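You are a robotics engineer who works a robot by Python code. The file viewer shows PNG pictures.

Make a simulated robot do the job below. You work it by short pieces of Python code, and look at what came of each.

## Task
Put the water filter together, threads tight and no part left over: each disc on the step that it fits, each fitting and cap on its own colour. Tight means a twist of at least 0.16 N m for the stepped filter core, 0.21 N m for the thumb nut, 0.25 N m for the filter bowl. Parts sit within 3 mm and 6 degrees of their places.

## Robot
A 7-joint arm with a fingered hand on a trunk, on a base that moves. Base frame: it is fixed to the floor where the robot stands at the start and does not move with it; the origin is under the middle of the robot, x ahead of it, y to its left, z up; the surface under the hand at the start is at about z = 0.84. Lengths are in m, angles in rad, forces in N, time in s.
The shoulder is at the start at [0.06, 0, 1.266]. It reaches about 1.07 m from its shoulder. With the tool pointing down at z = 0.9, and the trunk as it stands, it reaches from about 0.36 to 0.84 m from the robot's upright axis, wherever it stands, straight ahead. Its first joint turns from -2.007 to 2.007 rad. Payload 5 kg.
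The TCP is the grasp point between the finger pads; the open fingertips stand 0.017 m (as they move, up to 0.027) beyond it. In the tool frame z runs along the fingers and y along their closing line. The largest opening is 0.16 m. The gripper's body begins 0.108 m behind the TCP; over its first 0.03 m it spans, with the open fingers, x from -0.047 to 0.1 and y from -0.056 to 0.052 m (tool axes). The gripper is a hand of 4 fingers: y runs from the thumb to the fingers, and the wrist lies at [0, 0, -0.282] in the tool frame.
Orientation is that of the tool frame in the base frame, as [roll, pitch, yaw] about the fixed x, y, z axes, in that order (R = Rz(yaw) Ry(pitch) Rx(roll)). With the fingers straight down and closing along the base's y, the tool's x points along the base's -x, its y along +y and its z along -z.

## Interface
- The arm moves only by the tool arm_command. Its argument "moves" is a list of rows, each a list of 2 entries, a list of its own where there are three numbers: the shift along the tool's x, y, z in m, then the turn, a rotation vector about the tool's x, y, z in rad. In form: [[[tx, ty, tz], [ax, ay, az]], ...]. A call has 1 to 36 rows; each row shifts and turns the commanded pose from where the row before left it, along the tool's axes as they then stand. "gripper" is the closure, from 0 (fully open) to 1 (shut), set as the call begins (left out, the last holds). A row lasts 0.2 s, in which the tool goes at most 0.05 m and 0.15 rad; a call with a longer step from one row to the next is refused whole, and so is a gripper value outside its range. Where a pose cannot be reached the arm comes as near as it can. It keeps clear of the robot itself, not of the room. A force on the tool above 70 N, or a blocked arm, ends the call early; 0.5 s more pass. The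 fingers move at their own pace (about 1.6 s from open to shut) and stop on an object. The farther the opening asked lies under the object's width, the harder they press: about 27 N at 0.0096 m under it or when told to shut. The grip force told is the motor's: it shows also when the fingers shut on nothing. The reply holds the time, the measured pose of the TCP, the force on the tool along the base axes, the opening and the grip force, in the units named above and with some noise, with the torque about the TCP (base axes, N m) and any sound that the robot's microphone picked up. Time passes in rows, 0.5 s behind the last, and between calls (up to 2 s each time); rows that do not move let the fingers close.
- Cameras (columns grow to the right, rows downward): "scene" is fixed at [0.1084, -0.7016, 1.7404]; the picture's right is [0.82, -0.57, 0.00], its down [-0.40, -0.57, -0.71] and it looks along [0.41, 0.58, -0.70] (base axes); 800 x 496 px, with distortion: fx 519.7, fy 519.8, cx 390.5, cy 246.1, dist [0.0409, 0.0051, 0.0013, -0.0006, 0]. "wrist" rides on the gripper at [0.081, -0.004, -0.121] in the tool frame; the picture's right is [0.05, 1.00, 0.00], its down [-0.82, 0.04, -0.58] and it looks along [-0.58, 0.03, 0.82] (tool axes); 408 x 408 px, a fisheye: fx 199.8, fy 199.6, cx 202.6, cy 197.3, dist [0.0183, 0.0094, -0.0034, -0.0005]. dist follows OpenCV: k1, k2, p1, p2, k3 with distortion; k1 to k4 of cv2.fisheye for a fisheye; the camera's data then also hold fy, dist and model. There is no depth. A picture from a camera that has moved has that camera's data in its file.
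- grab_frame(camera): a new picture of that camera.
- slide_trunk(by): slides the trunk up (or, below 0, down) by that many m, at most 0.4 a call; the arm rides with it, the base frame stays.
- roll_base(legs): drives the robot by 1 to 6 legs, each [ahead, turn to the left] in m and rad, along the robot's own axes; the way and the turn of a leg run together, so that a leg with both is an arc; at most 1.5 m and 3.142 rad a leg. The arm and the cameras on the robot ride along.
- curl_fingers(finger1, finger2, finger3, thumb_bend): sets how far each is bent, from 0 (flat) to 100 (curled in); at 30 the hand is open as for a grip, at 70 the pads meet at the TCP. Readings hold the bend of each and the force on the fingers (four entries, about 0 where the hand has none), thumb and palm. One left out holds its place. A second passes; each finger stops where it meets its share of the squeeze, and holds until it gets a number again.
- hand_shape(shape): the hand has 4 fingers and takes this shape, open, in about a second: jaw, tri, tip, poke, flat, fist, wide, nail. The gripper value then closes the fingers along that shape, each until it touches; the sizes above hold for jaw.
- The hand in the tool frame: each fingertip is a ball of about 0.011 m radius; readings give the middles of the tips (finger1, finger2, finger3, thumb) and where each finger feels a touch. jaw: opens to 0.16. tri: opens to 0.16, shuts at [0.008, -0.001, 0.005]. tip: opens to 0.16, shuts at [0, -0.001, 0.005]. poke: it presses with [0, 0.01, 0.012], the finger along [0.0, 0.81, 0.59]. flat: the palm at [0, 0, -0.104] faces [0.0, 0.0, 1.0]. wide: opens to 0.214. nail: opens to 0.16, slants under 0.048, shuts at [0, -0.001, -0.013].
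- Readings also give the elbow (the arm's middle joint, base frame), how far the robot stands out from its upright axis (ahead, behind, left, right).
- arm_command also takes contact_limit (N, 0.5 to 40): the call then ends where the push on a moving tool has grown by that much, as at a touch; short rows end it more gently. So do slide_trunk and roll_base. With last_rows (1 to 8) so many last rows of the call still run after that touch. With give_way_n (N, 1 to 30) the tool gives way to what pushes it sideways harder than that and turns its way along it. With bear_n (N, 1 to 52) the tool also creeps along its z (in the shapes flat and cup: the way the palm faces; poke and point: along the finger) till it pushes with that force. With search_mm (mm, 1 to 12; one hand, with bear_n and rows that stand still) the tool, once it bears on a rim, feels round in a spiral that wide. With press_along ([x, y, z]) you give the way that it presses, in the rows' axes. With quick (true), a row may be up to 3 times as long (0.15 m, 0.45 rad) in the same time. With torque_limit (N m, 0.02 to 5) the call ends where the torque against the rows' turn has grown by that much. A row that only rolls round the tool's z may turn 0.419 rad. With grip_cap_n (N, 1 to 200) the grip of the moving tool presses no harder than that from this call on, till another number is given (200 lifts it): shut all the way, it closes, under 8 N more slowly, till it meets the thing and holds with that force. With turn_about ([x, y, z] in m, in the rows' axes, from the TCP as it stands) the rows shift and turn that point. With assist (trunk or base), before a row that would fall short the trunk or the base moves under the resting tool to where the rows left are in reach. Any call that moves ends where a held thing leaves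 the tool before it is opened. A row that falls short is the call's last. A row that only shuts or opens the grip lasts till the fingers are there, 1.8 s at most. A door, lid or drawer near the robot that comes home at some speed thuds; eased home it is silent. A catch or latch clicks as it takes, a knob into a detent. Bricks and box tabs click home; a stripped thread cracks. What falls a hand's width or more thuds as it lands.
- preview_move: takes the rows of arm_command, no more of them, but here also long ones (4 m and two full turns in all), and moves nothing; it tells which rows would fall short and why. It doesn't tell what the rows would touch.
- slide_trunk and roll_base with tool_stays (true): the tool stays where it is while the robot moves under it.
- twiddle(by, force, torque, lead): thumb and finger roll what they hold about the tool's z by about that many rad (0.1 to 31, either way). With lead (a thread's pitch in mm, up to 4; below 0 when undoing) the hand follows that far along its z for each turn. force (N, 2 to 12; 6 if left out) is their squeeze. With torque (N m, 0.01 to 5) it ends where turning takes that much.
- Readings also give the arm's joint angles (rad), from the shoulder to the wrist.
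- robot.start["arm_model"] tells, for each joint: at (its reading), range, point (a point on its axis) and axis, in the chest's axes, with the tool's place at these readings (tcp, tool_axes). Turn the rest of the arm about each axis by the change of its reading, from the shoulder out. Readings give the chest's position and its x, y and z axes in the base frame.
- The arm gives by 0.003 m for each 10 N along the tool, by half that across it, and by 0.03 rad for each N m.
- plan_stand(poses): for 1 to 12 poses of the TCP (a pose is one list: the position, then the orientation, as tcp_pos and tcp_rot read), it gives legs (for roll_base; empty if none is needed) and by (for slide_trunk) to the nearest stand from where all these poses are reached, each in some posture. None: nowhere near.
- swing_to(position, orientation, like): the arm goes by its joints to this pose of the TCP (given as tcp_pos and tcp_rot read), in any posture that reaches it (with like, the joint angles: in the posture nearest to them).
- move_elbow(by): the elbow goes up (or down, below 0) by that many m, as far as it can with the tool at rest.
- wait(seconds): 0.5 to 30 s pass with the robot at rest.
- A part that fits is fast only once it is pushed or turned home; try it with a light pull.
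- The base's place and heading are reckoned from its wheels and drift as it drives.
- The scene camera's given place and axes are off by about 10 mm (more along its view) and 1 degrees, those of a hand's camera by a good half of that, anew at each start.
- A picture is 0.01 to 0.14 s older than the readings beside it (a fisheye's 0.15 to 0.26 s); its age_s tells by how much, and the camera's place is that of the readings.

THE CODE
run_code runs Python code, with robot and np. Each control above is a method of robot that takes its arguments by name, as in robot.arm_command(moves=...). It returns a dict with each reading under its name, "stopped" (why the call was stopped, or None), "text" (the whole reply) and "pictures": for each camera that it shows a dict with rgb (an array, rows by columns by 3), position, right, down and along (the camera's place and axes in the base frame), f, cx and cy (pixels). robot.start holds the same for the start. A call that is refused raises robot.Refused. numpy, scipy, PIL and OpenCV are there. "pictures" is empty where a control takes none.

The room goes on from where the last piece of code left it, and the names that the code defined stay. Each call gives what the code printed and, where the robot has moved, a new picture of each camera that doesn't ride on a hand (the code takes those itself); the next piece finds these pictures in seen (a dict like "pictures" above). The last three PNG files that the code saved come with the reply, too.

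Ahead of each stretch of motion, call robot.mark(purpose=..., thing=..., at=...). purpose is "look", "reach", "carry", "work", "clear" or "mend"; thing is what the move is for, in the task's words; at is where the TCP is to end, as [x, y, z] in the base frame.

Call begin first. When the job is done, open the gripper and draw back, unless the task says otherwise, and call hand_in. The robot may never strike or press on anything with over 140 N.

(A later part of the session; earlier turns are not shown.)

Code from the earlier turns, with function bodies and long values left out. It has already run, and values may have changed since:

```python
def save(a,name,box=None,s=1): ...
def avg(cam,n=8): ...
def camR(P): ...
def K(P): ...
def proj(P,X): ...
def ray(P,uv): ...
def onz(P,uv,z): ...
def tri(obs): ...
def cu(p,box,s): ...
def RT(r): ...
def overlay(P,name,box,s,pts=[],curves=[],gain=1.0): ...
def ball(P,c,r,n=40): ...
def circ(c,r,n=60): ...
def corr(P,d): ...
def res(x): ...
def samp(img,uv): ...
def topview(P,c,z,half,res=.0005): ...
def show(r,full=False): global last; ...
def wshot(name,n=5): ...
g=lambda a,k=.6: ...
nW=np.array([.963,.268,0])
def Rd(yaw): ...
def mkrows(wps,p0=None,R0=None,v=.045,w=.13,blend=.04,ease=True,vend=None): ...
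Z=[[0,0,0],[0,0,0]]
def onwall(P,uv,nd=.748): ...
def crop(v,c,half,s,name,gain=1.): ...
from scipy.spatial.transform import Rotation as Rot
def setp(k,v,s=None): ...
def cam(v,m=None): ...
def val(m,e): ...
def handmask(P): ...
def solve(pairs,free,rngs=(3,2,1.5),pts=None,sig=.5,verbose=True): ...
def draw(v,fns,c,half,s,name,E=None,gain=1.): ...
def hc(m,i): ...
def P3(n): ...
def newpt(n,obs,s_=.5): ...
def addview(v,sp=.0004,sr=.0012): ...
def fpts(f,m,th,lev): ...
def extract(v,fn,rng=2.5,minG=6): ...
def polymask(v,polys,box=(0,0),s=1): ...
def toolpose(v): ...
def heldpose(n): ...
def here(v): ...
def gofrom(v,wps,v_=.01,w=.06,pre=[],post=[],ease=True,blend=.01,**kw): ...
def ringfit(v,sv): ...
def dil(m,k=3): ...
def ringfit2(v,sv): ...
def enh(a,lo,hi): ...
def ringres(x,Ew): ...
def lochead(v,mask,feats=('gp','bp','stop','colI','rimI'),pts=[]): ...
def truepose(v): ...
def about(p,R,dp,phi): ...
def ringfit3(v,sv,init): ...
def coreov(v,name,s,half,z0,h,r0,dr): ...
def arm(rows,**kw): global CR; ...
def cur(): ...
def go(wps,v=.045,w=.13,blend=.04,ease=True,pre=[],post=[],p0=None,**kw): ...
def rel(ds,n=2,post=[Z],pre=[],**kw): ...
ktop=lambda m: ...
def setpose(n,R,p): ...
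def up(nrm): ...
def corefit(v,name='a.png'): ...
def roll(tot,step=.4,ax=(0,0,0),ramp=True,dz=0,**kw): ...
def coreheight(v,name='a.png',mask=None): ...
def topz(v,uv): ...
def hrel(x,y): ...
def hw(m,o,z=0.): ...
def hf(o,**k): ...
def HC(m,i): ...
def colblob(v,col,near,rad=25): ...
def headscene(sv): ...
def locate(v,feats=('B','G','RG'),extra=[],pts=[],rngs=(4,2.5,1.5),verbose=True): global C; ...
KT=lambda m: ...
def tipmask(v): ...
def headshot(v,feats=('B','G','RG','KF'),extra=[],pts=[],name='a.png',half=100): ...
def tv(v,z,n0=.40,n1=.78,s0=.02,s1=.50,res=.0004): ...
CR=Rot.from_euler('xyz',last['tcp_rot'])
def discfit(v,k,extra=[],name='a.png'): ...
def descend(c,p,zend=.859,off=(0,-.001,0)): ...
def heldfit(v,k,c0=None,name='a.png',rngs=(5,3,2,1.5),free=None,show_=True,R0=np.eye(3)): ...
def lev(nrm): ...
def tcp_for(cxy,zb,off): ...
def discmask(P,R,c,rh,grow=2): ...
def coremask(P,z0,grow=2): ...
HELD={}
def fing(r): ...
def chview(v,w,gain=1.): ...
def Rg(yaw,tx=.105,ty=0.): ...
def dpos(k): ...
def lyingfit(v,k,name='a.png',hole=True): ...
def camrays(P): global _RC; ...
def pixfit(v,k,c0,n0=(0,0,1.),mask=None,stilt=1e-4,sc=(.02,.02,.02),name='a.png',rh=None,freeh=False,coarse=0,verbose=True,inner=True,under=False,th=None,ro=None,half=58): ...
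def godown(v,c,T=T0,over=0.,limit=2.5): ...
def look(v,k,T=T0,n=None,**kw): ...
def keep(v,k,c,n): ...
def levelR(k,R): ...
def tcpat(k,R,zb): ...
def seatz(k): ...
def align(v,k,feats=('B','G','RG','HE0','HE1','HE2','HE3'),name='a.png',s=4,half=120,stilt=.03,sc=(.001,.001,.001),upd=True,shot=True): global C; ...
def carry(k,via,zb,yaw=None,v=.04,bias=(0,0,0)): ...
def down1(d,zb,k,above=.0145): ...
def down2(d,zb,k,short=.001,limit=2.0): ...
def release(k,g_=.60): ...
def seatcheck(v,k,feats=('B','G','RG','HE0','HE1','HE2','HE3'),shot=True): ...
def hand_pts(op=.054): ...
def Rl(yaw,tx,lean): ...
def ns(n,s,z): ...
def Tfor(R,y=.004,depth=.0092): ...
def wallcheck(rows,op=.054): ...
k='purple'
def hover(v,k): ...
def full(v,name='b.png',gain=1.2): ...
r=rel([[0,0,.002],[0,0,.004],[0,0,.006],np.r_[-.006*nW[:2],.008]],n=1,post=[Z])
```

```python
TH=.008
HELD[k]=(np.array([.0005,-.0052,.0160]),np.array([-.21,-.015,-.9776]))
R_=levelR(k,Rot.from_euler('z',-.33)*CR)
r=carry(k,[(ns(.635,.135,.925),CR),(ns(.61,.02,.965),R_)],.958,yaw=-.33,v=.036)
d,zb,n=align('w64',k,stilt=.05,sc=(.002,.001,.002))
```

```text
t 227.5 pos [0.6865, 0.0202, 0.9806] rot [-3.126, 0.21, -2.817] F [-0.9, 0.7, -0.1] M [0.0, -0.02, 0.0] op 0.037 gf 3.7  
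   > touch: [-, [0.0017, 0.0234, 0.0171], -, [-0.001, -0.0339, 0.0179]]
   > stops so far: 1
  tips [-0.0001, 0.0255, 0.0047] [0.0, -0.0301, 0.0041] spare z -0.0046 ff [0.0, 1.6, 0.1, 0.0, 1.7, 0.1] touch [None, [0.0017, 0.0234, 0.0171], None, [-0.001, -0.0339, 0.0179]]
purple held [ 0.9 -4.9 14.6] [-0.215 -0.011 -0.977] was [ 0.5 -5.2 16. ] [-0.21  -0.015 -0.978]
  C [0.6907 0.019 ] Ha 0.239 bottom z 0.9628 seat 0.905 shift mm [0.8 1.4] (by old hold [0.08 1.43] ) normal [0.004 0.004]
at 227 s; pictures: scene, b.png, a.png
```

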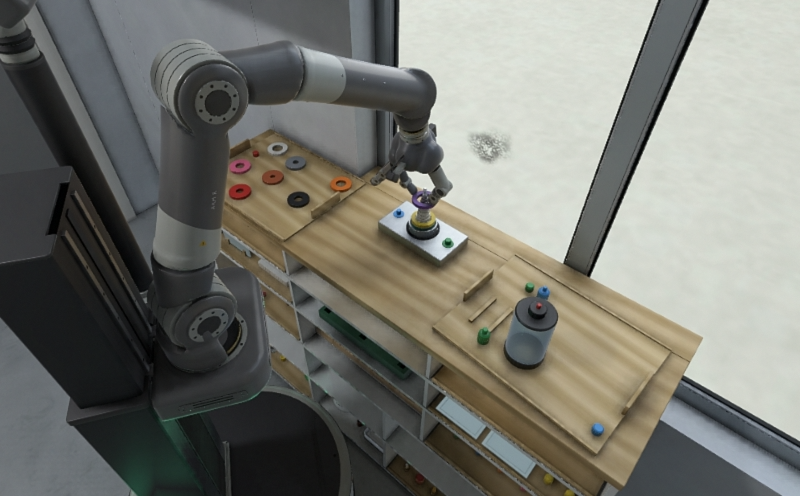

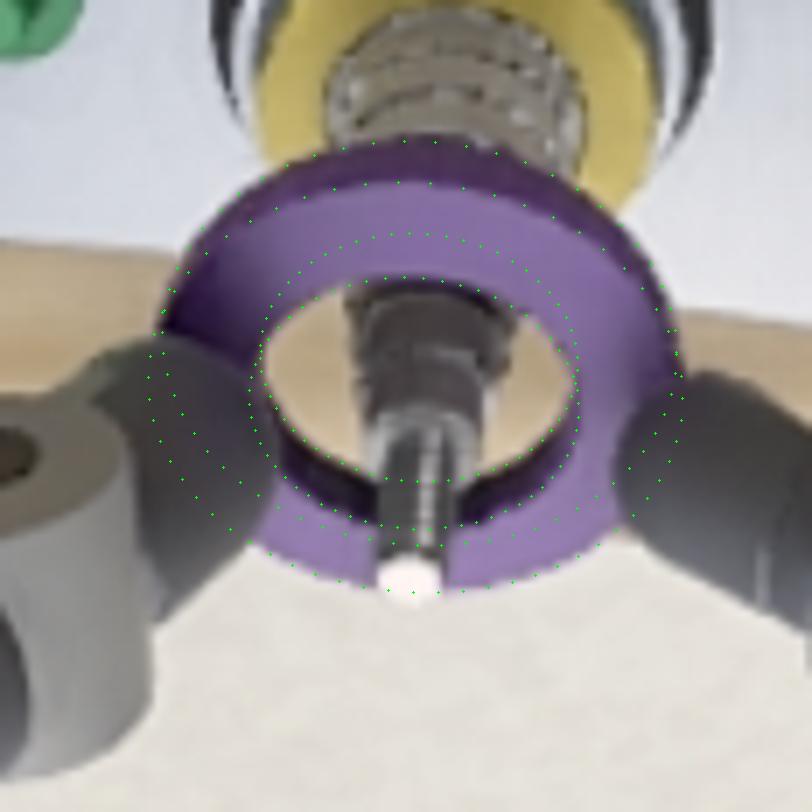

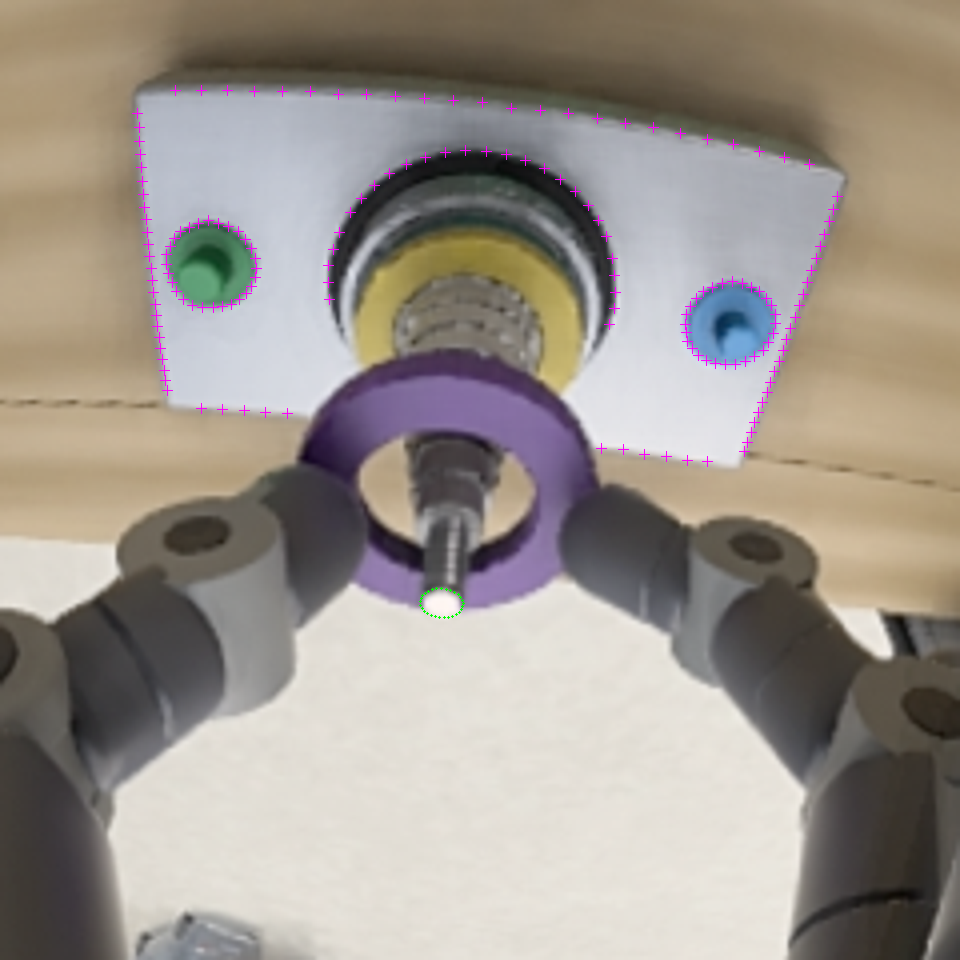

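```python
HELD[k]=(np.array([.0007,-.005,.0153]),np.array([-.213,-.012,-.977]))
d=np.array([.0004,.0012,0])
r=down1(d,zb,k,above=.0155)
d,zb,n=align('w65',k,upd=False,stilt=.015,sc=(.0004,.0004,.0004))
if np.linalg.norm(d)<.0012:
    r=down2(d+[0,-.0002,0],zb,k,limit=1.8)
    d,zb,n=align('w66',k,upd=False,stilt=.03,sc=(.001,.001,.003))
```

```text
t 228.7 pos [0.6898, 0.0225, 0.9395] rot [-3.126, 0.21, -2.817] F [0.5, -1.1, 0.8] M [-0.08, 0.02, 0.04] op 0.0372 gf 4.0  
   > touch: [-, [0.0023, 0.0251, 0.0173], -, [-0.0002, -0.0291, 0.014]]
   > stops so far: 1
  tips [-0.0001, 0.0255, 0.0047] [0.0, -0.0301, 0.0041] spare z -0.0046 ff [0.1, 1.6, 0.1, 0.1, 3.0, 0.0] touch [None, [0.0023, 0.0251, 0.0173], None, [-0.0002, -0.0291, 0.014]]
purple held [ 1.  -4.9 15. ] [-0.247 -0.033 -0.968] was [ 0.7 -5.  15.3] [-0.213 -0.012 -0.977]
  C [0.6918 0.0169] Ha 0.241 bottom z 0.918 seat 0.905 shift mm [-0.42 -1.74] (by old hold [-1.12 -1.73] ) normal [ 0.041 -0.004]
at 229 s; pictures: scene, b.png, a.png
```

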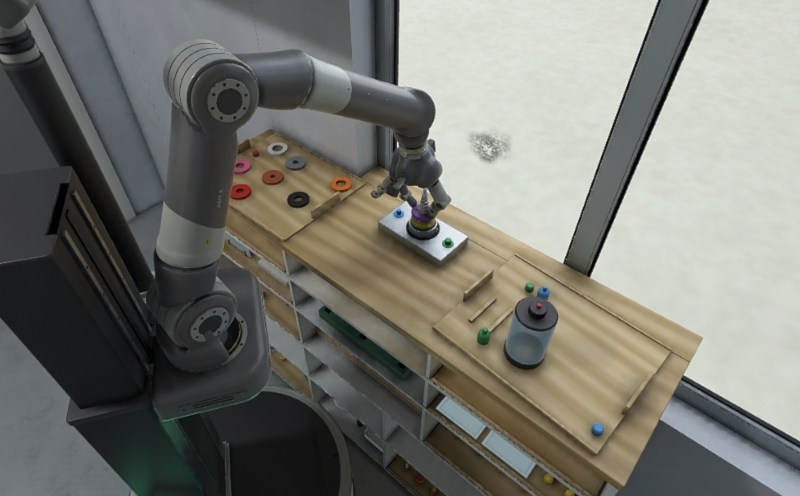

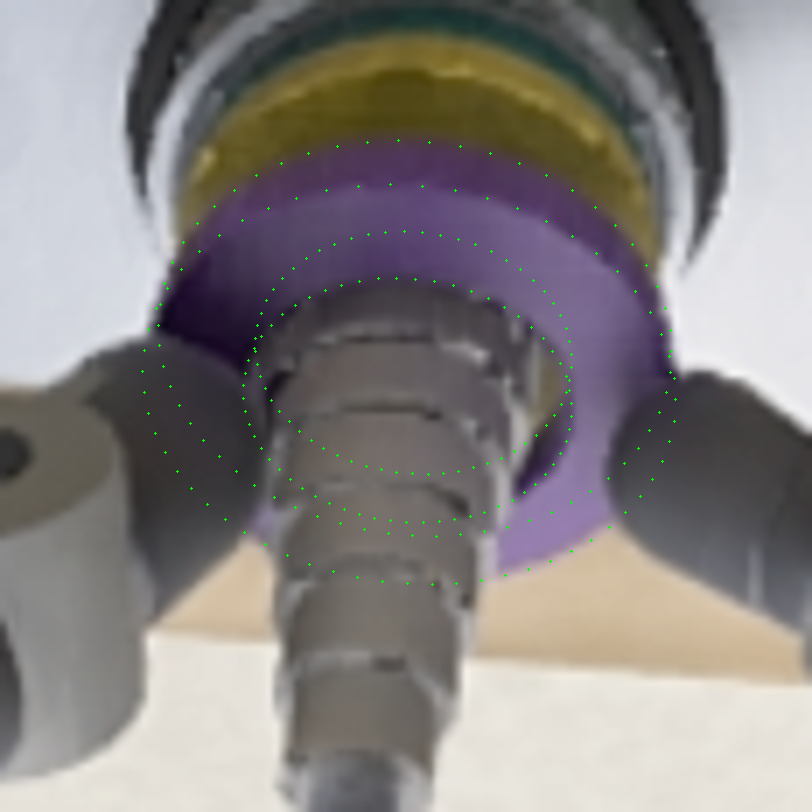

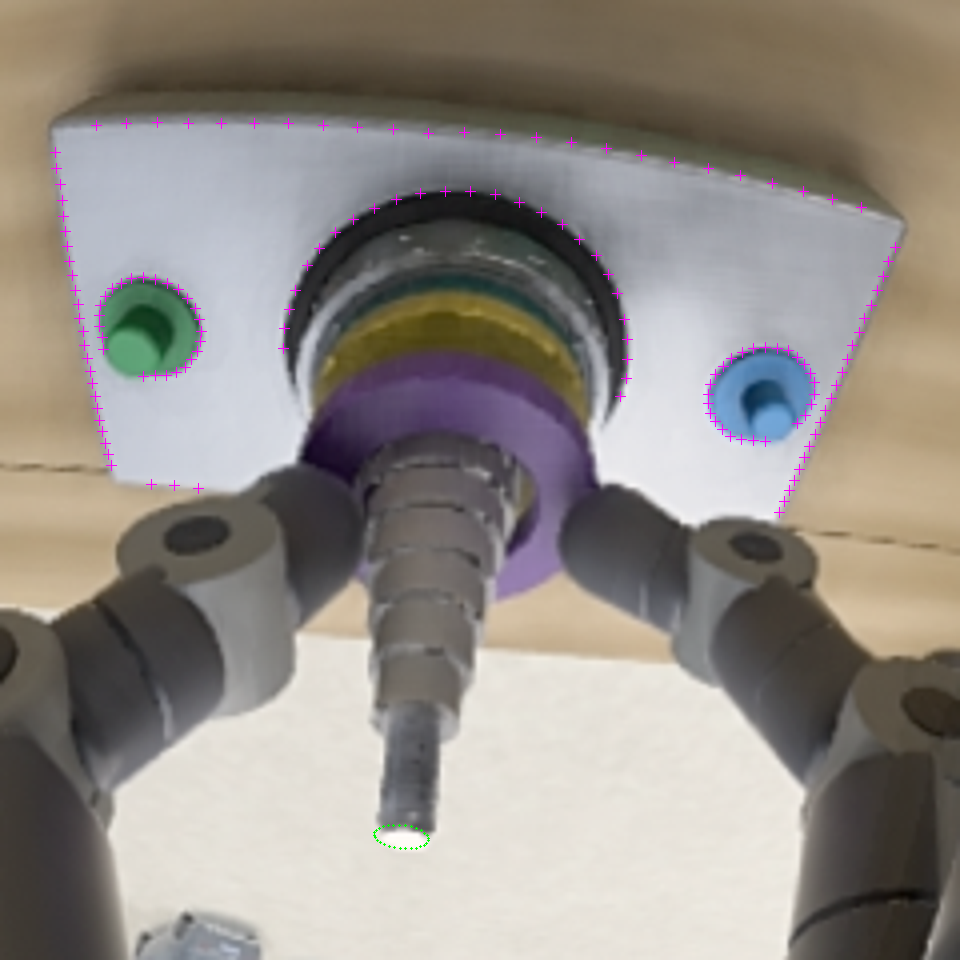

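```python
r=rel([[-.0008,-.0019,-.0005]],n=1,post=[Z]);fing(r)
d,zb,n=align('w66',k,upd=False,stilt=.015,sc=(.0004,.0004,.0004))
```

```text
t 229.3 pos [0.688, 0.021, 0.9393] rot [-3.127, 0.212, -2.816] F [0.5, 0.0, -0.2] M [0.0, 0.02, 0.01] op 0.0372 gf 4.3  
   > touch: [-, [0.0015, 0.0234, 0.0172], -, [-0.001, -0.0334, 0.017]]
   > stops so far: 1
  tips [-0.0001, 0.0255, 0.0047] [0.0, -0.0301, 0.0041] spare z -0.0046 ff [0.0, 1.6, 0.0, 0.1, 1.7, 0.1] touch [None, [0.0015, 0.0234, 0.0172], None, [-0.001, -0.0334, 0.017]]
purple held [ 1.2 -5.  15. ] [-0.252 -0.03  -0.967] was [ 0.7 -5.  15.3] [-0.213 -0.012 -0.977]
  C [0.6919 0.0166] Ha 0.243 bottom z 0.9165 seat 0.905 shift mm [ 0.25 -0.96] (by old hold [-0.61 -1.07] ) normal [ 0.045 -0.001]
at 229 s; pictures: scene, b.png, a.png
```

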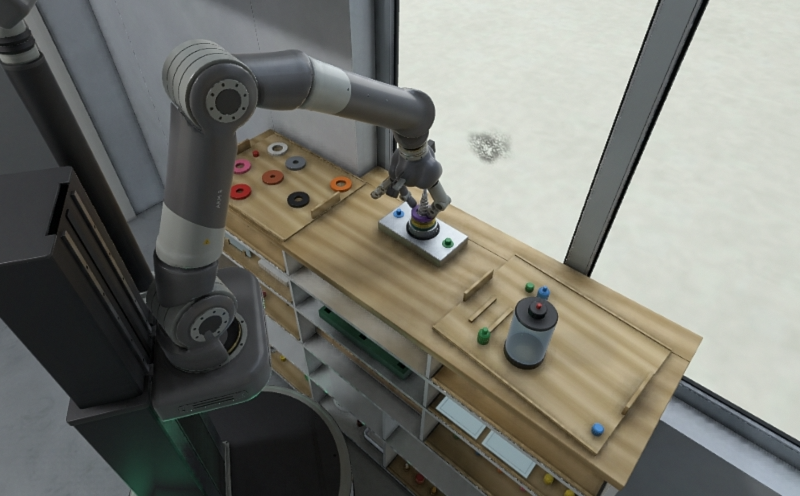

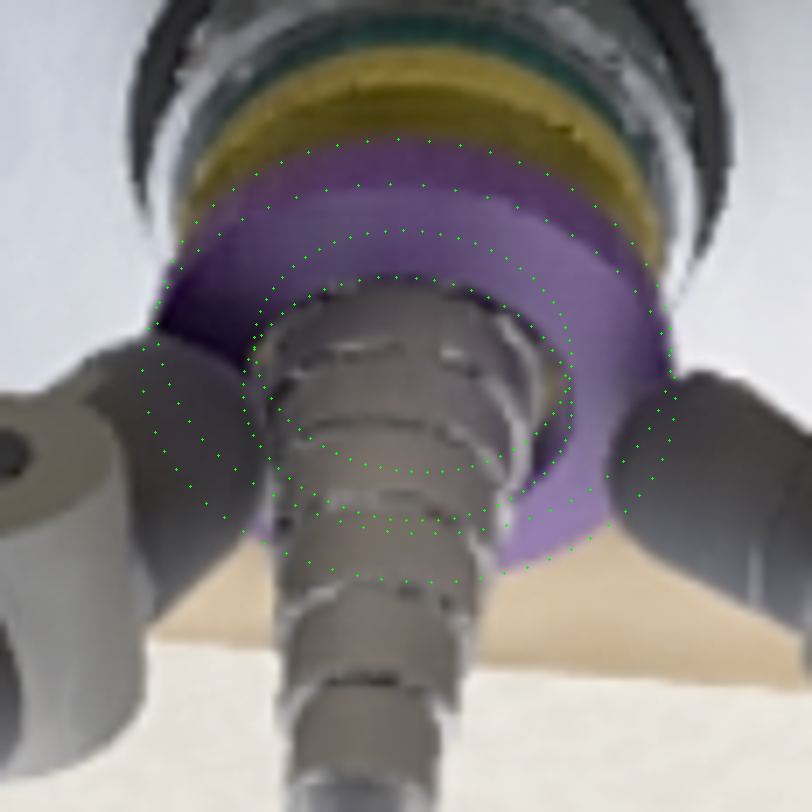

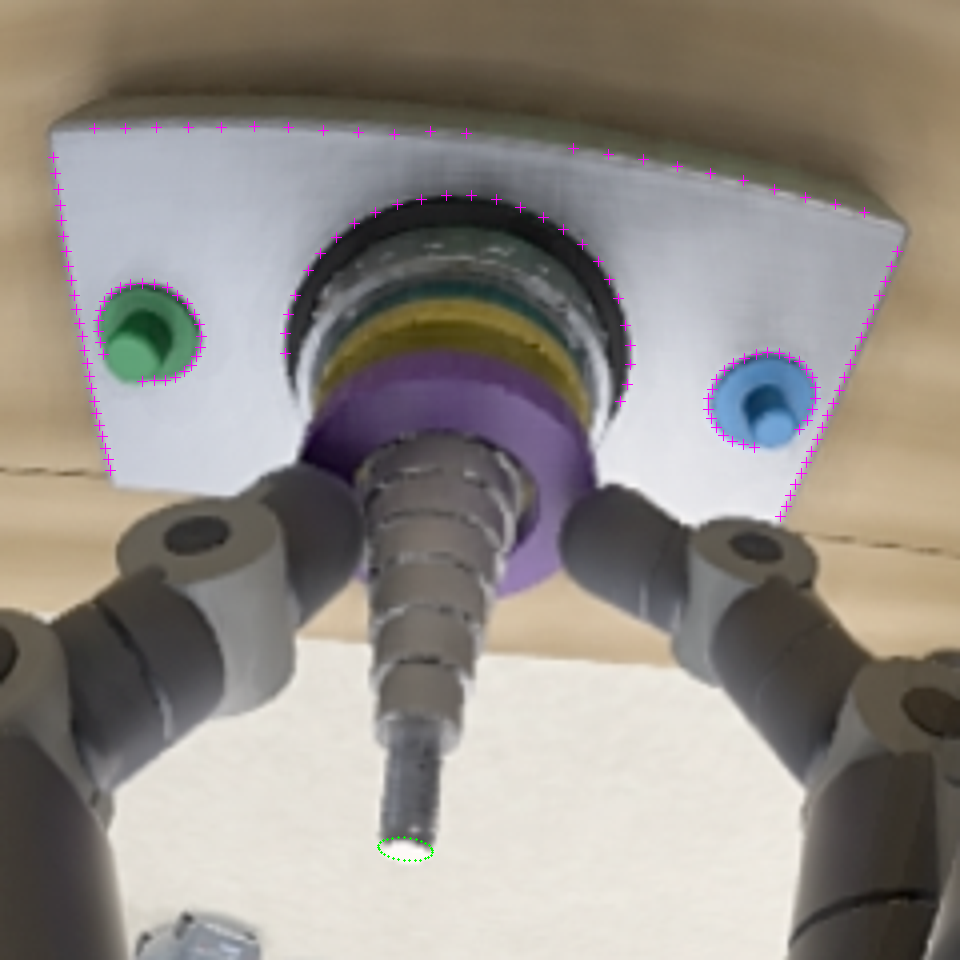

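```python
def setdown(k,d,zb,n,short=.001,limit=1.8,f=.8):
    rv=CR.inv().apply(lev(n).as_rotvec())*f;dz=seatz(k)+short-zb;m=int(np.ceil(-dz/.0025))
    R1=CR*Rot.from_rotvec(rv)
    rows=[[CR.inv().apply(d).round(6).tolist(),rv.round(5).tolist()]]+[[R1.inv().apply([0,0,dz/m]).round(6).tolist(),[0,0,0]]]*m
    ct,nt=HELD[k];r=arm(rows,contact_limit=limit,turn_about=(ct-TH*nt).round(4).tolist());fing(r);return r
r=setdown(k,np.array([0,-.0012,0]),zb,n)
HELD[k]=(np.array([.0011,-.005,.0151]),np.array([-.245,-.02,-.969]))
d,zb,n=align('w67',k,upd=False,stilt=.04,sc=(.001,.001,.004))
```

```text
t 230.5 pos [0.6866, 0.0195, 0.9364] rot [-3.115, 0.242, -2.815] F [0.4, 0.3, 0.1] M [0.05, 0.01, 0.02] op 0.0374 gf 4.5 STOP: stopped in row 4: the force on the tool changed by as much as was asked; the commanded pose now lies on the row's line, as far along as the tool got
   > touch: [-, [0.0018, 0.0251, 0.0168], -, [-0.0006, -0.0325, 0.0183]]
   > stops so far: 1
   > stopped in row 4: the force on the tool changed by as much as was asked; the commanded pose now lies on the row's line, as far along as the tool got
  tips [0.0003, 0.0269, 0.0056] [0.0, -0.0301, 0.0041] spare z -0.0046 ff [0.1, 1.8, 0.0, 0.1, 1.5, 0.0] touch [None, [0.0018, 0.0251, 0.0168], None, [-0.0006, -0.0325, 0.0183]]
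purple held [ 1.5 -4.6 14.4] [-0.219 -0.042 -0.975] was [ 1.1 -5.  15.1] [-0.245 -0.02  -0.969]
  C [0.6919 0.0157] Ha 0.241 bottom z 0.914 seat 0.905 shift mm [1.88 0.77] (by old hold [1.35 1.22] ) normal [-0.014 -0.021]
at 231 s; pictures: scene, b.png, a.png
```

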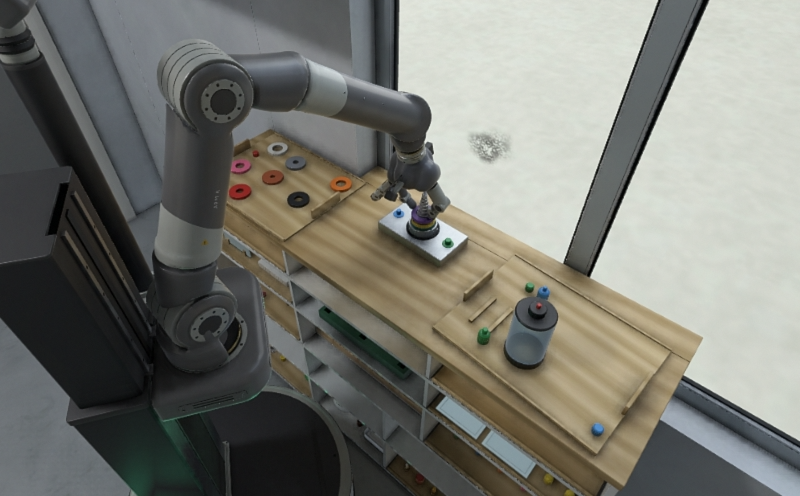

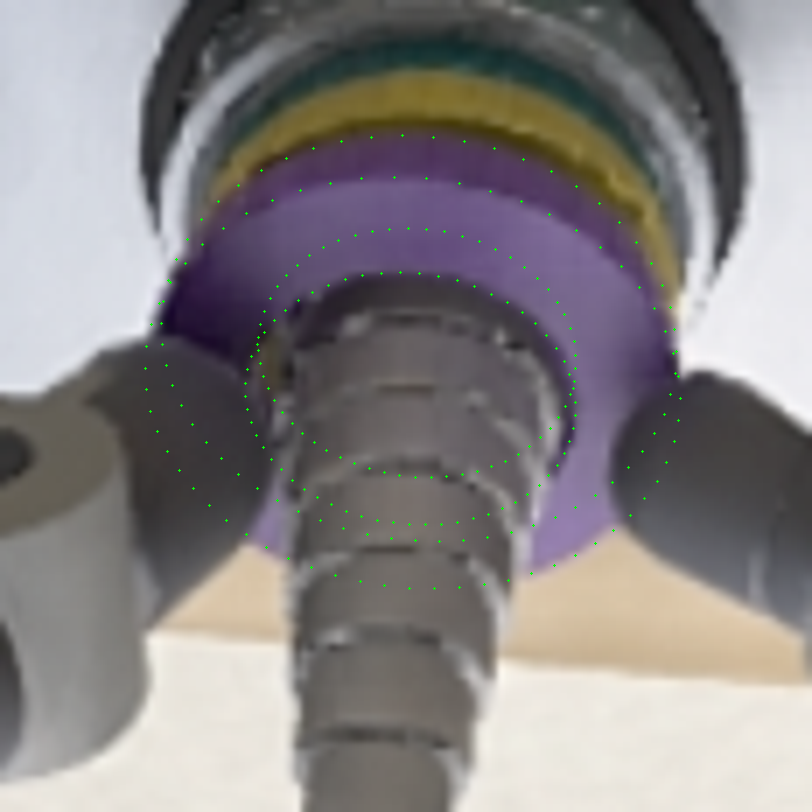

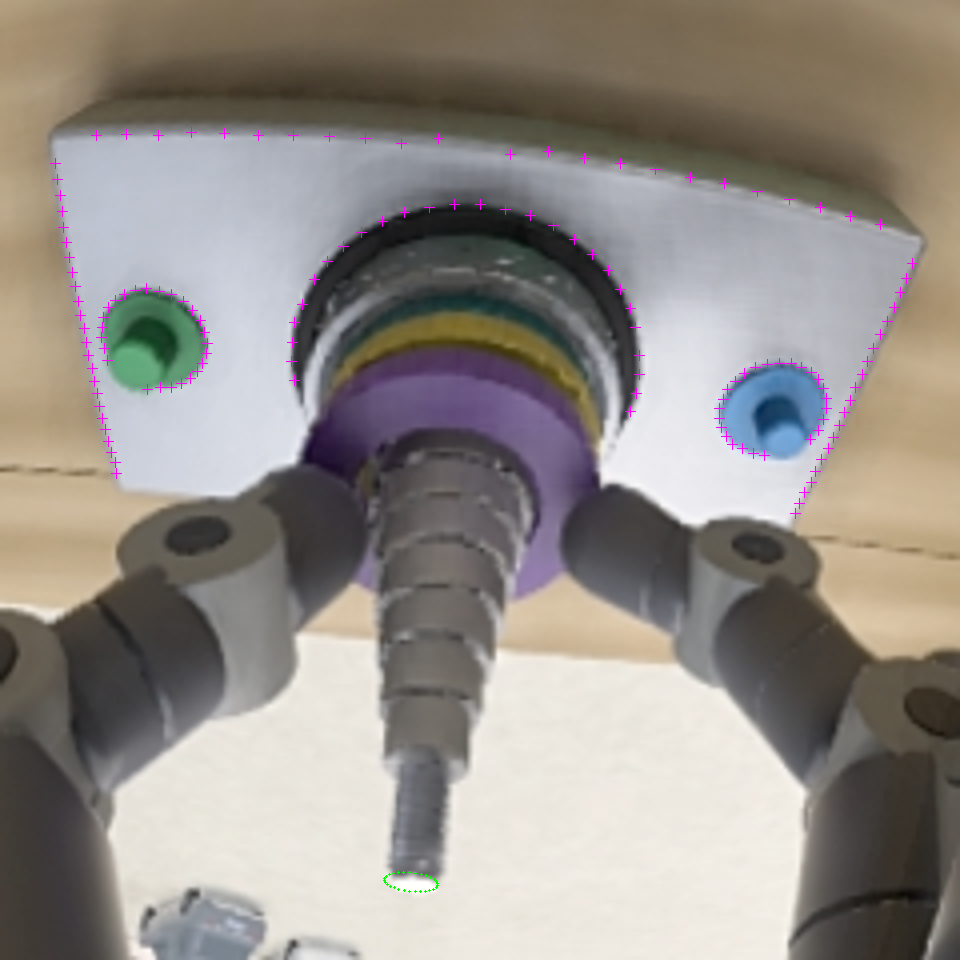

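```python
r=rel([[.0014,.0007,0],[0,0,-.0015],[0,0,-.002],[0,0,-.0025],[0,0,-.0025]],n=1,post=[],contact_limit=2.5);fing(r)
d,zb,n=align('w68',k,upd=False,stilt=.04,sc=(.001,.001,.004))
```

```text
t 232.6 pos [0.6875, 0.0206, 0.9294] rot [-3.107, 0.248, -2.814] F [-0.8, 0.3, 1.0] M [0.02, 0.02, 0.0] op 0.0374 gf 3.9 STOP: stopped in row 5: the force on the tool changed by as much as was asked; the commanded pose now lies on the row's line, as far along as the tool got
   > touch: [-, [0.0026, 0.025, 0.0176], -, [-0.0006, -0.0285, 0.0146]]
   > stops so far: 1
   > stopped in row 5: the force on the tool changed by as much as was asked; the commanded pose now lies on the row's line, as far along as the tool got
  tips [0.0003, 0.0269, 0.0056] [0.0, -0.0298, 0.0028] spare z -0.0046 ff [0.1, 2.6, 0.0, 0.0, 2.0, 0.0] touch [None, [0.0026, 0.025, 0.0176], None, [-0.0006, -0.0285, 0.0146]]
purple held [ 1.7 -4.2 15.2] [-0.256 -0.061 -0.965] was [ 1.1 -5.  15.1] [-0.245 -0.02  -0.969]
  C [0.6924 0.0161] Ha 0.241 bottom z 0.906 seat 0.905 shift mm [1.09 0.24] (by old hold [0.16 1.1 ] ) normal [ 0.021 -0.023]
at 233 s; pictures: scene, b.png, a.png
```

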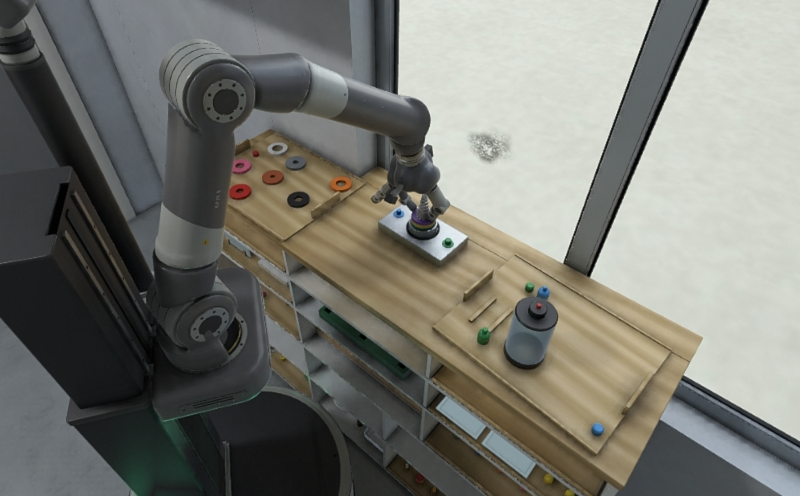

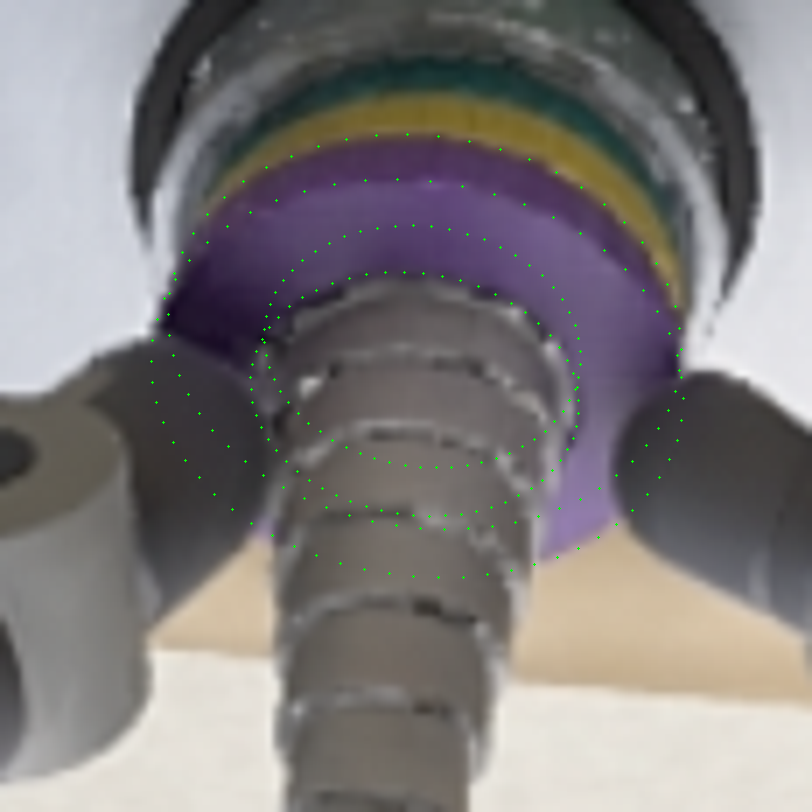

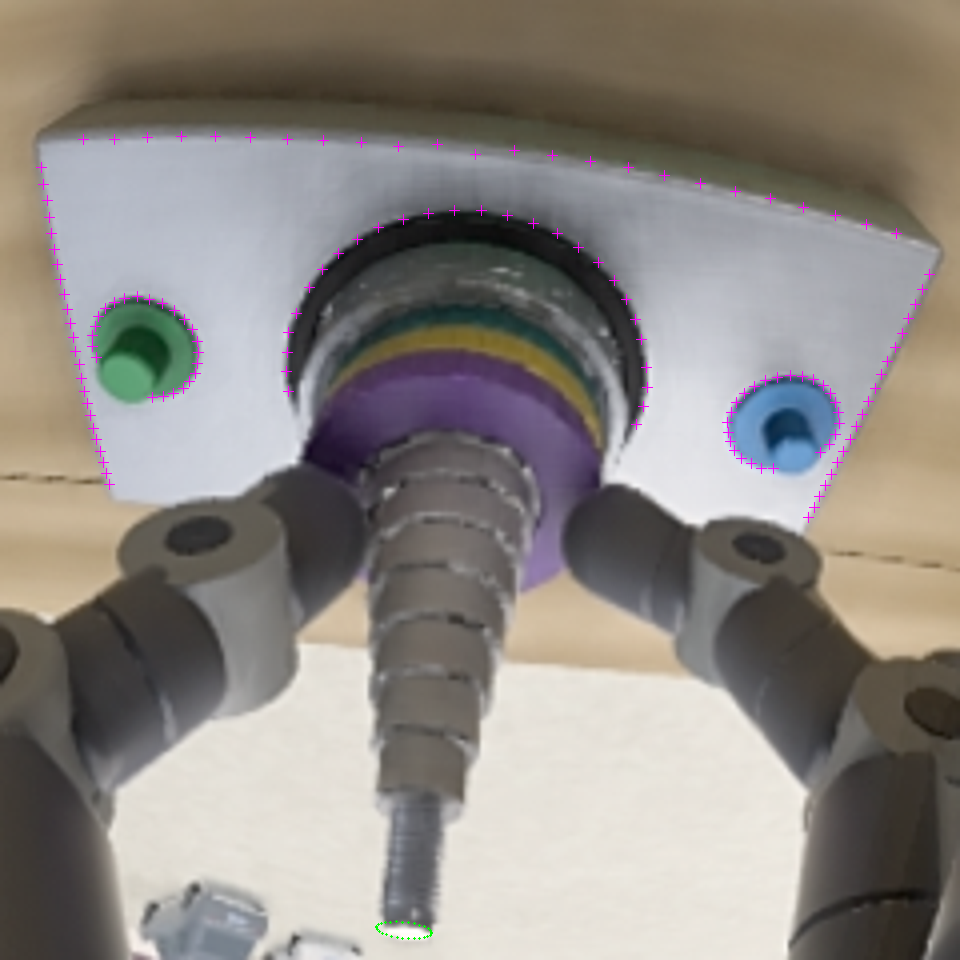

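```python
r=release(k,.66);seatcheck('w69',k)
TN=np.array([0,-.005,.0157]);TXN=-.018
def planpick(k,yaw,lean,via,back=.03):
    Rk=Rg(yaw,TXN,lean);g0=dpos(k)-Rk.apply(TN);p0=cur()[0];out=CR.apply([1,0,0]);out[2]=0;out/=np.linalg.norm(out)
    wps=[(p0+.07*out+[0,0,max(.955-p0[2],0.)],None)]+[(v_,Rk) for v_ in via]+[(g0+np.r_[-back*nW[:2],.04],Rk),(g0+np.r_[-.1*back*nW[:2],.018],Rk)]
    wallcheck(mkrows(wps,p0,CR,v=.045,blend=.04),.043);return wps,g0
k='white';wps,g0=planpick(k,.27,.18,[ns(.61,.06,.935),ns(.625,.26,.92)])
```

```text
t 234.3 pos [0.6881, 0.0194, 0.9358] rot [-3.107, 0.246, -2.814] F [0.2, 0.2, -0.2] M [0.0, -0.02, -0.01] op 0.0547 gf 0.2  
   > stops so far: 1
  tips [0.0002, 0.0382, 0.0062] [-0.0002, -0.0401, 0.0034] spare z -0.0142 ff [0.1, 0.1, 0.0, 0.0, 0.1, 0.0] touch None
purple C [0.691  0.0176] Ha 0.242 top z 0.9144 want 0.913 off mm [-1.  -0.5] tilt deg [0.7 0.3]
max n beside wall 0.717 rows 16 every row is in reach
at 234 s; pictures: scene, a.png
```

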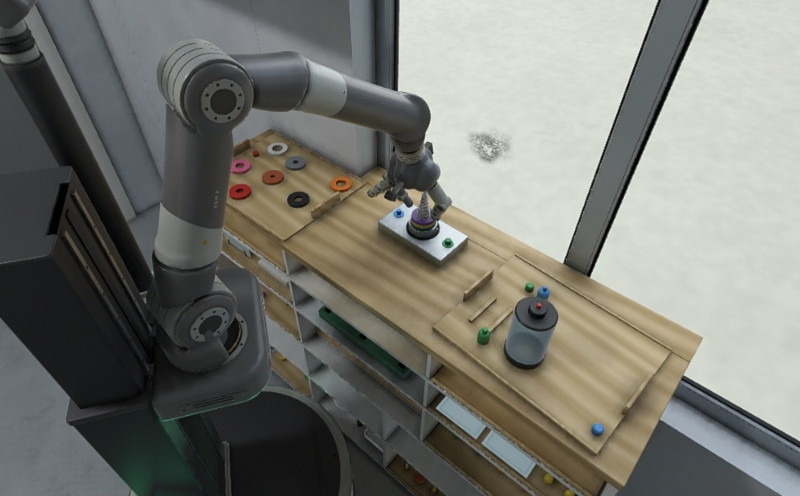

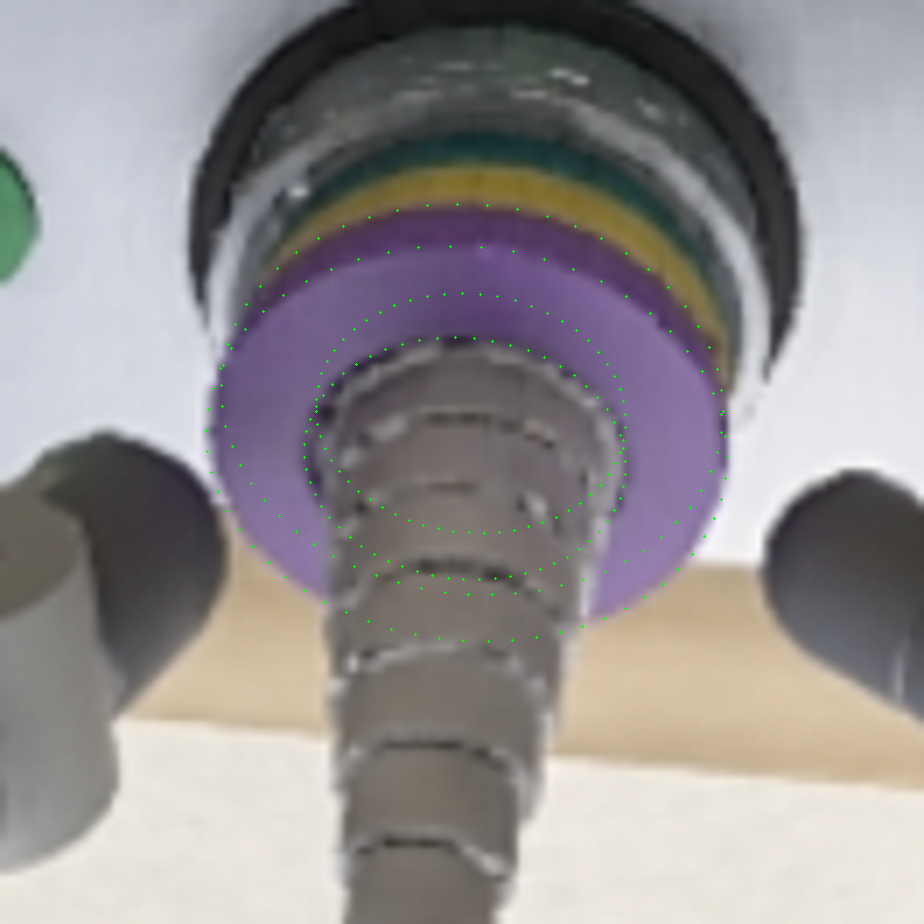

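```python
robot.mark(purpose='reach',thing=k+' disc',at=g0.round(4).tolist())
r=go(wps,v=.045,blend=.04,post=[Z],gripper=.72);fing(r);print(r['elbow'],r['joint angles'])
c,n=hover('w70',k);full('w70')
```

```text
t 238.2 pos [0.5488, 0.5493, 0.8879] rot [-3.121, 0.183, -2.871] F [-0.2, 1.0, 1.4] M [0.0, -0.05, 0.02] op 0.044 gf 0.1  
   > stops so far: 1
  tips [0.0001, 0.0319, 0.0057] [-0.0005, -0.0362, 0.0046] spare z -0.0141 ff [0.0, 0.0, 0.0, 0.1, 0.0, 0.0] touch None
[0.3217, 0.2045, 1.2701] [-1.232, 0.77, 0.204, 1.182, -0.679, 1.295, -1.03]
white: top in tool [ 4.4 -8.4 32.4] normal in tool [-0.184 -0.019 -0.983] world n [-0. -0.] z 0.8555 | sd [0.5  0.09 0.74] [0. 0.] bias 0.34 blur 0.67 hole 32.8 rms 6.1
at 238 s; pictures: scene, a.png, b.png
```

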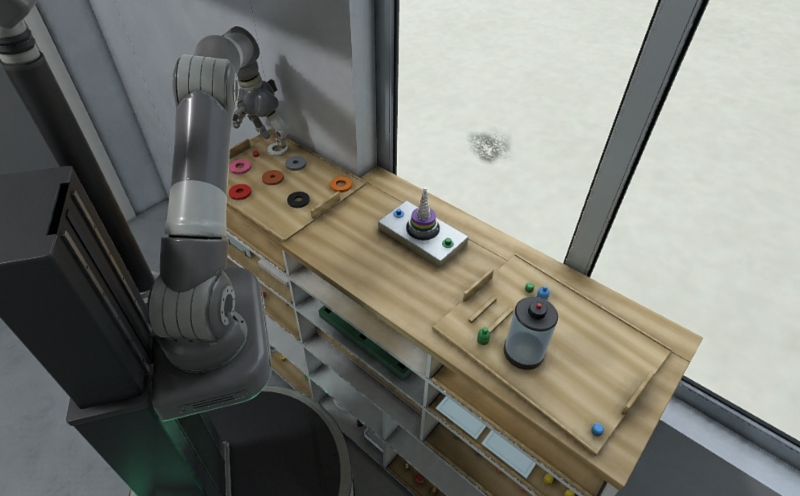

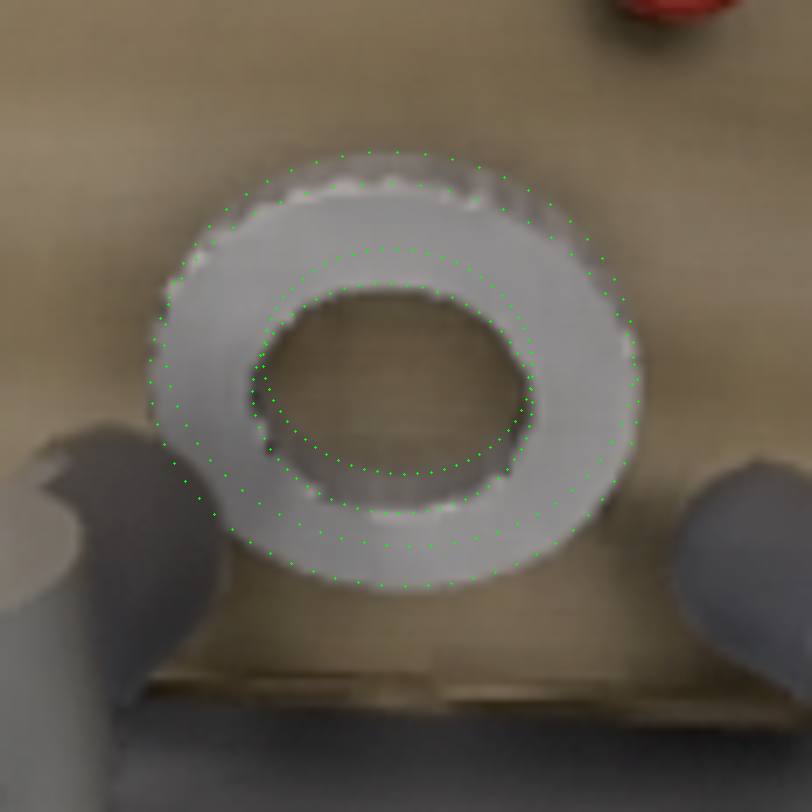

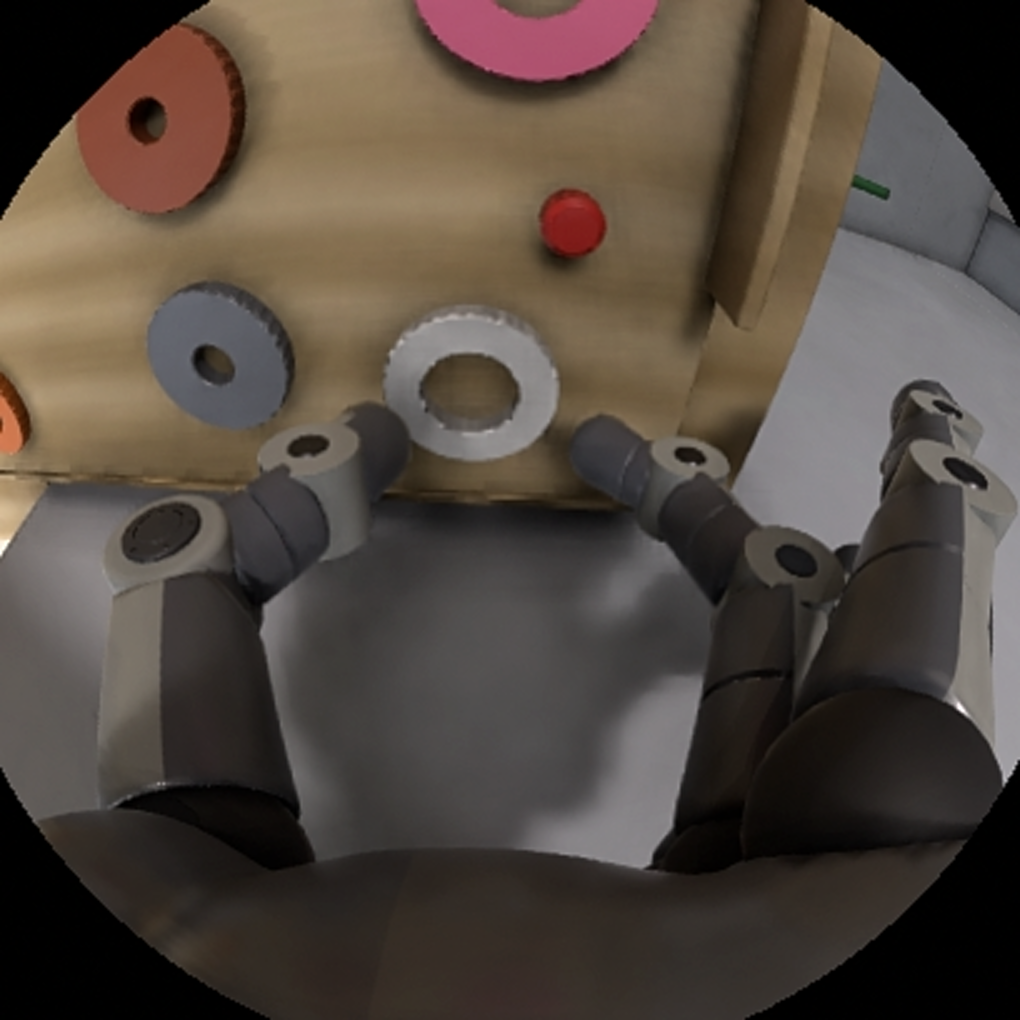

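```python
TP=np.array([0,-.006,.0157])
r=godown('w70',c,TP,over=.003,limit=1.6)
c,n=look('w71',k,T=TP,coarse=1)
p,R=here('w71');t=R.inv().apply(c-p)
if r['stopped'] and abs(t[2]-.0157)<.0015:
    r=arm([Z]*4,gripper=.90,grip_cap_n=5);fing(r)
```

```text
move mm [ -0.5  -3.  -20.2]
t 240.0 pos [0.5506, 0.5467, 0.8692] rot [-3.121, 0.184, -2.871] F [-0.2, -0.2, 1.1] M [-0.01, -0.01, -0.01] op 0.0449 gf 0.0 STOP: stopped in row 6: the force on the tool changed by as much as was asked; the commanded pose now lies on the row's line, as far along as the tool got
   > touch: [-, -, -, [0.0023, -0.0323, 0.0149]]
   > stops so far: 1
   > stopped in row 6: the force on the tool changed by as much as was asked; the commanded pose now lies on the row's line, as far along as the tool got
  tips [0.0001, 0.0319, 0.0057] [0.0004, -0.0348, 0.0037] spare z -0.0146 ff [0.0, 0.1, 0.1, 0.0, 0.8, 0.1] touch [None, None, None, [0.0023, -0.0323, 0.0149]]
white: top in tool [-0.2 -5.3 15. ] normal in tool [-0.185 -0.02  -0.983] world n [-0. -0.] z 0.8547 | sd [0.16 0.08 0.21] [0. 0.] bias 0.33 blur 0.68 hole 32.4 rms 5.4
t 241.7 pos [0.5486, 0.5468, 0.8716] rot [-3.128, 0.186, -2.873] F [0.1, 1.1, 2.8] M [0.05, 0.03, 0.03] op 0.0315 gf 4.8  
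   > mean force: [0.03, 0.32, 2.41]
   > touch: [-, [0.0036, 0.0247, 0.0168], -, [-0.0041, -0.0321, 0.0178]]
   > stops so far: 1
  tips [0.0, 0.0259, 0.0058] [0.0004, -0.0292, 0.004] spare z 0.0005 ff [0.0, 6.3, 0.0, 0.0, 4.5, 0.0] touch [None, [0.0036, 0.0247, 0.0168], None, [-0.0041, -0.0321, 0.0178]]
at 242 s; pictures: scene, a.png
```

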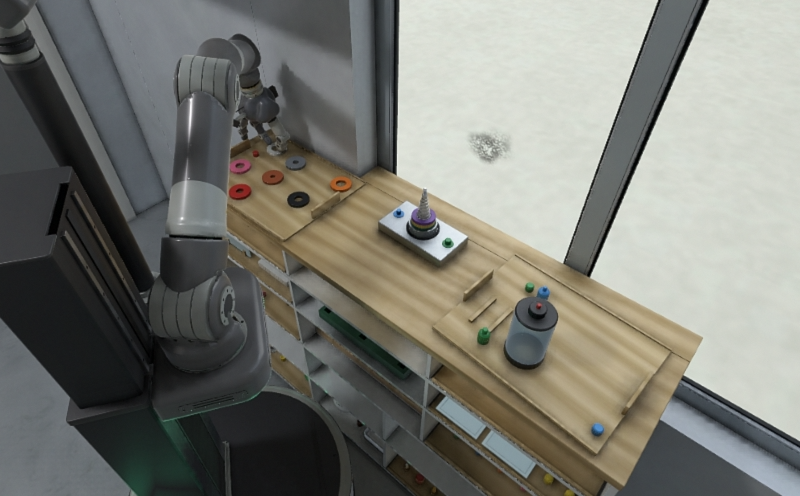

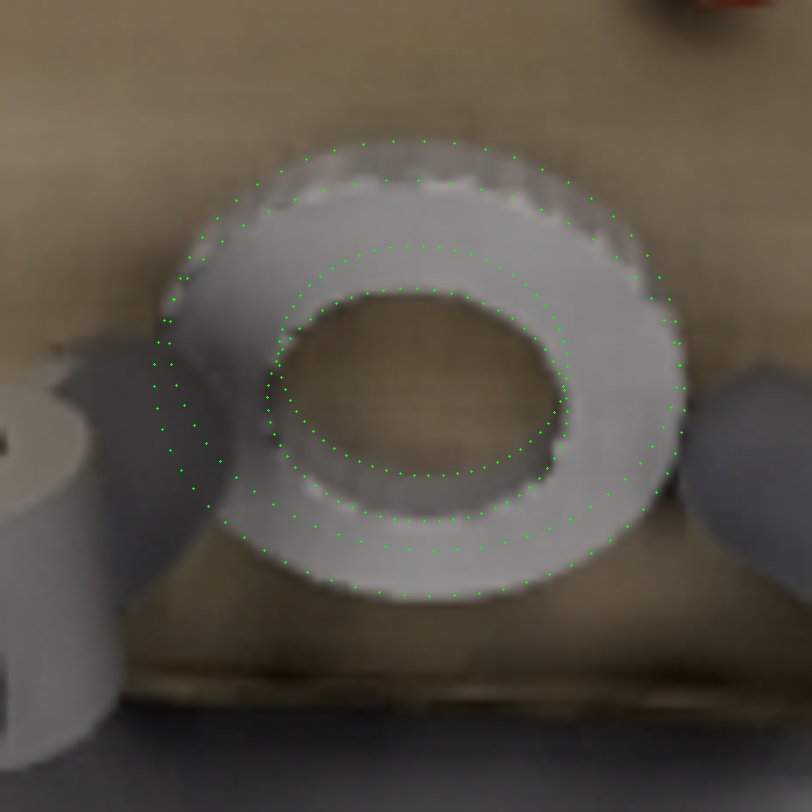

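```python
def lift(k,v,back=.006):
    robot.mark(purpose='carry',thing=k+' disc',at=[.690,.020,round(seatz(k)+.024,3)])
    r=rel([[0,0,.002],[0,0,.005],np.r_[-.3*back*nW[:2],.008],np.r_[-back*nW[:2],.010]],n=1,post=[]);fing(r)
    c,n=look(v,k,T=np.array([0,-.004,.016]),coarse=1,stilt=.05);keep(v,k,c,n);return r
r=lift(k,'w72')
```

```text
t 243.0 pos [0.5404, 0.5451, 0.8949] rot [-3.123, 0.185, -2.871] F [-0.1, 0.0, 0.3] M [-0.01, 0.04, 0.0] op 0.031 gf 2.6  
   > touch: [-, [0.0045, 0.0242, 0.0171], -, [-0.0038, -0.0328, 0.0179]]
   > stops so far: 1
  tips [-0.0003, 0.0251, 0.0079] [-0.0003, -0.0296, 0.0048] spare z -0.0033 ff [0.1, 2.5, 0.0, 0.1, 2.3, 0.0] touch [None, [0.0045, 0.0242, 0.0171], None, [-0.0038, -0.0328, 0.0179]]
white: top in tool [ 0.1 -4.9 18. ] normal in tool [-0.146  0.    -0.989] world n [-0.042  0.007] z 0.8772 | sd [0.26 0.09 0.4 ] [0.006 0.006] bias 0.38 blur 0.62 hole 32.4 rms 6.5
at 243 s; pictures: scene, a.png
```

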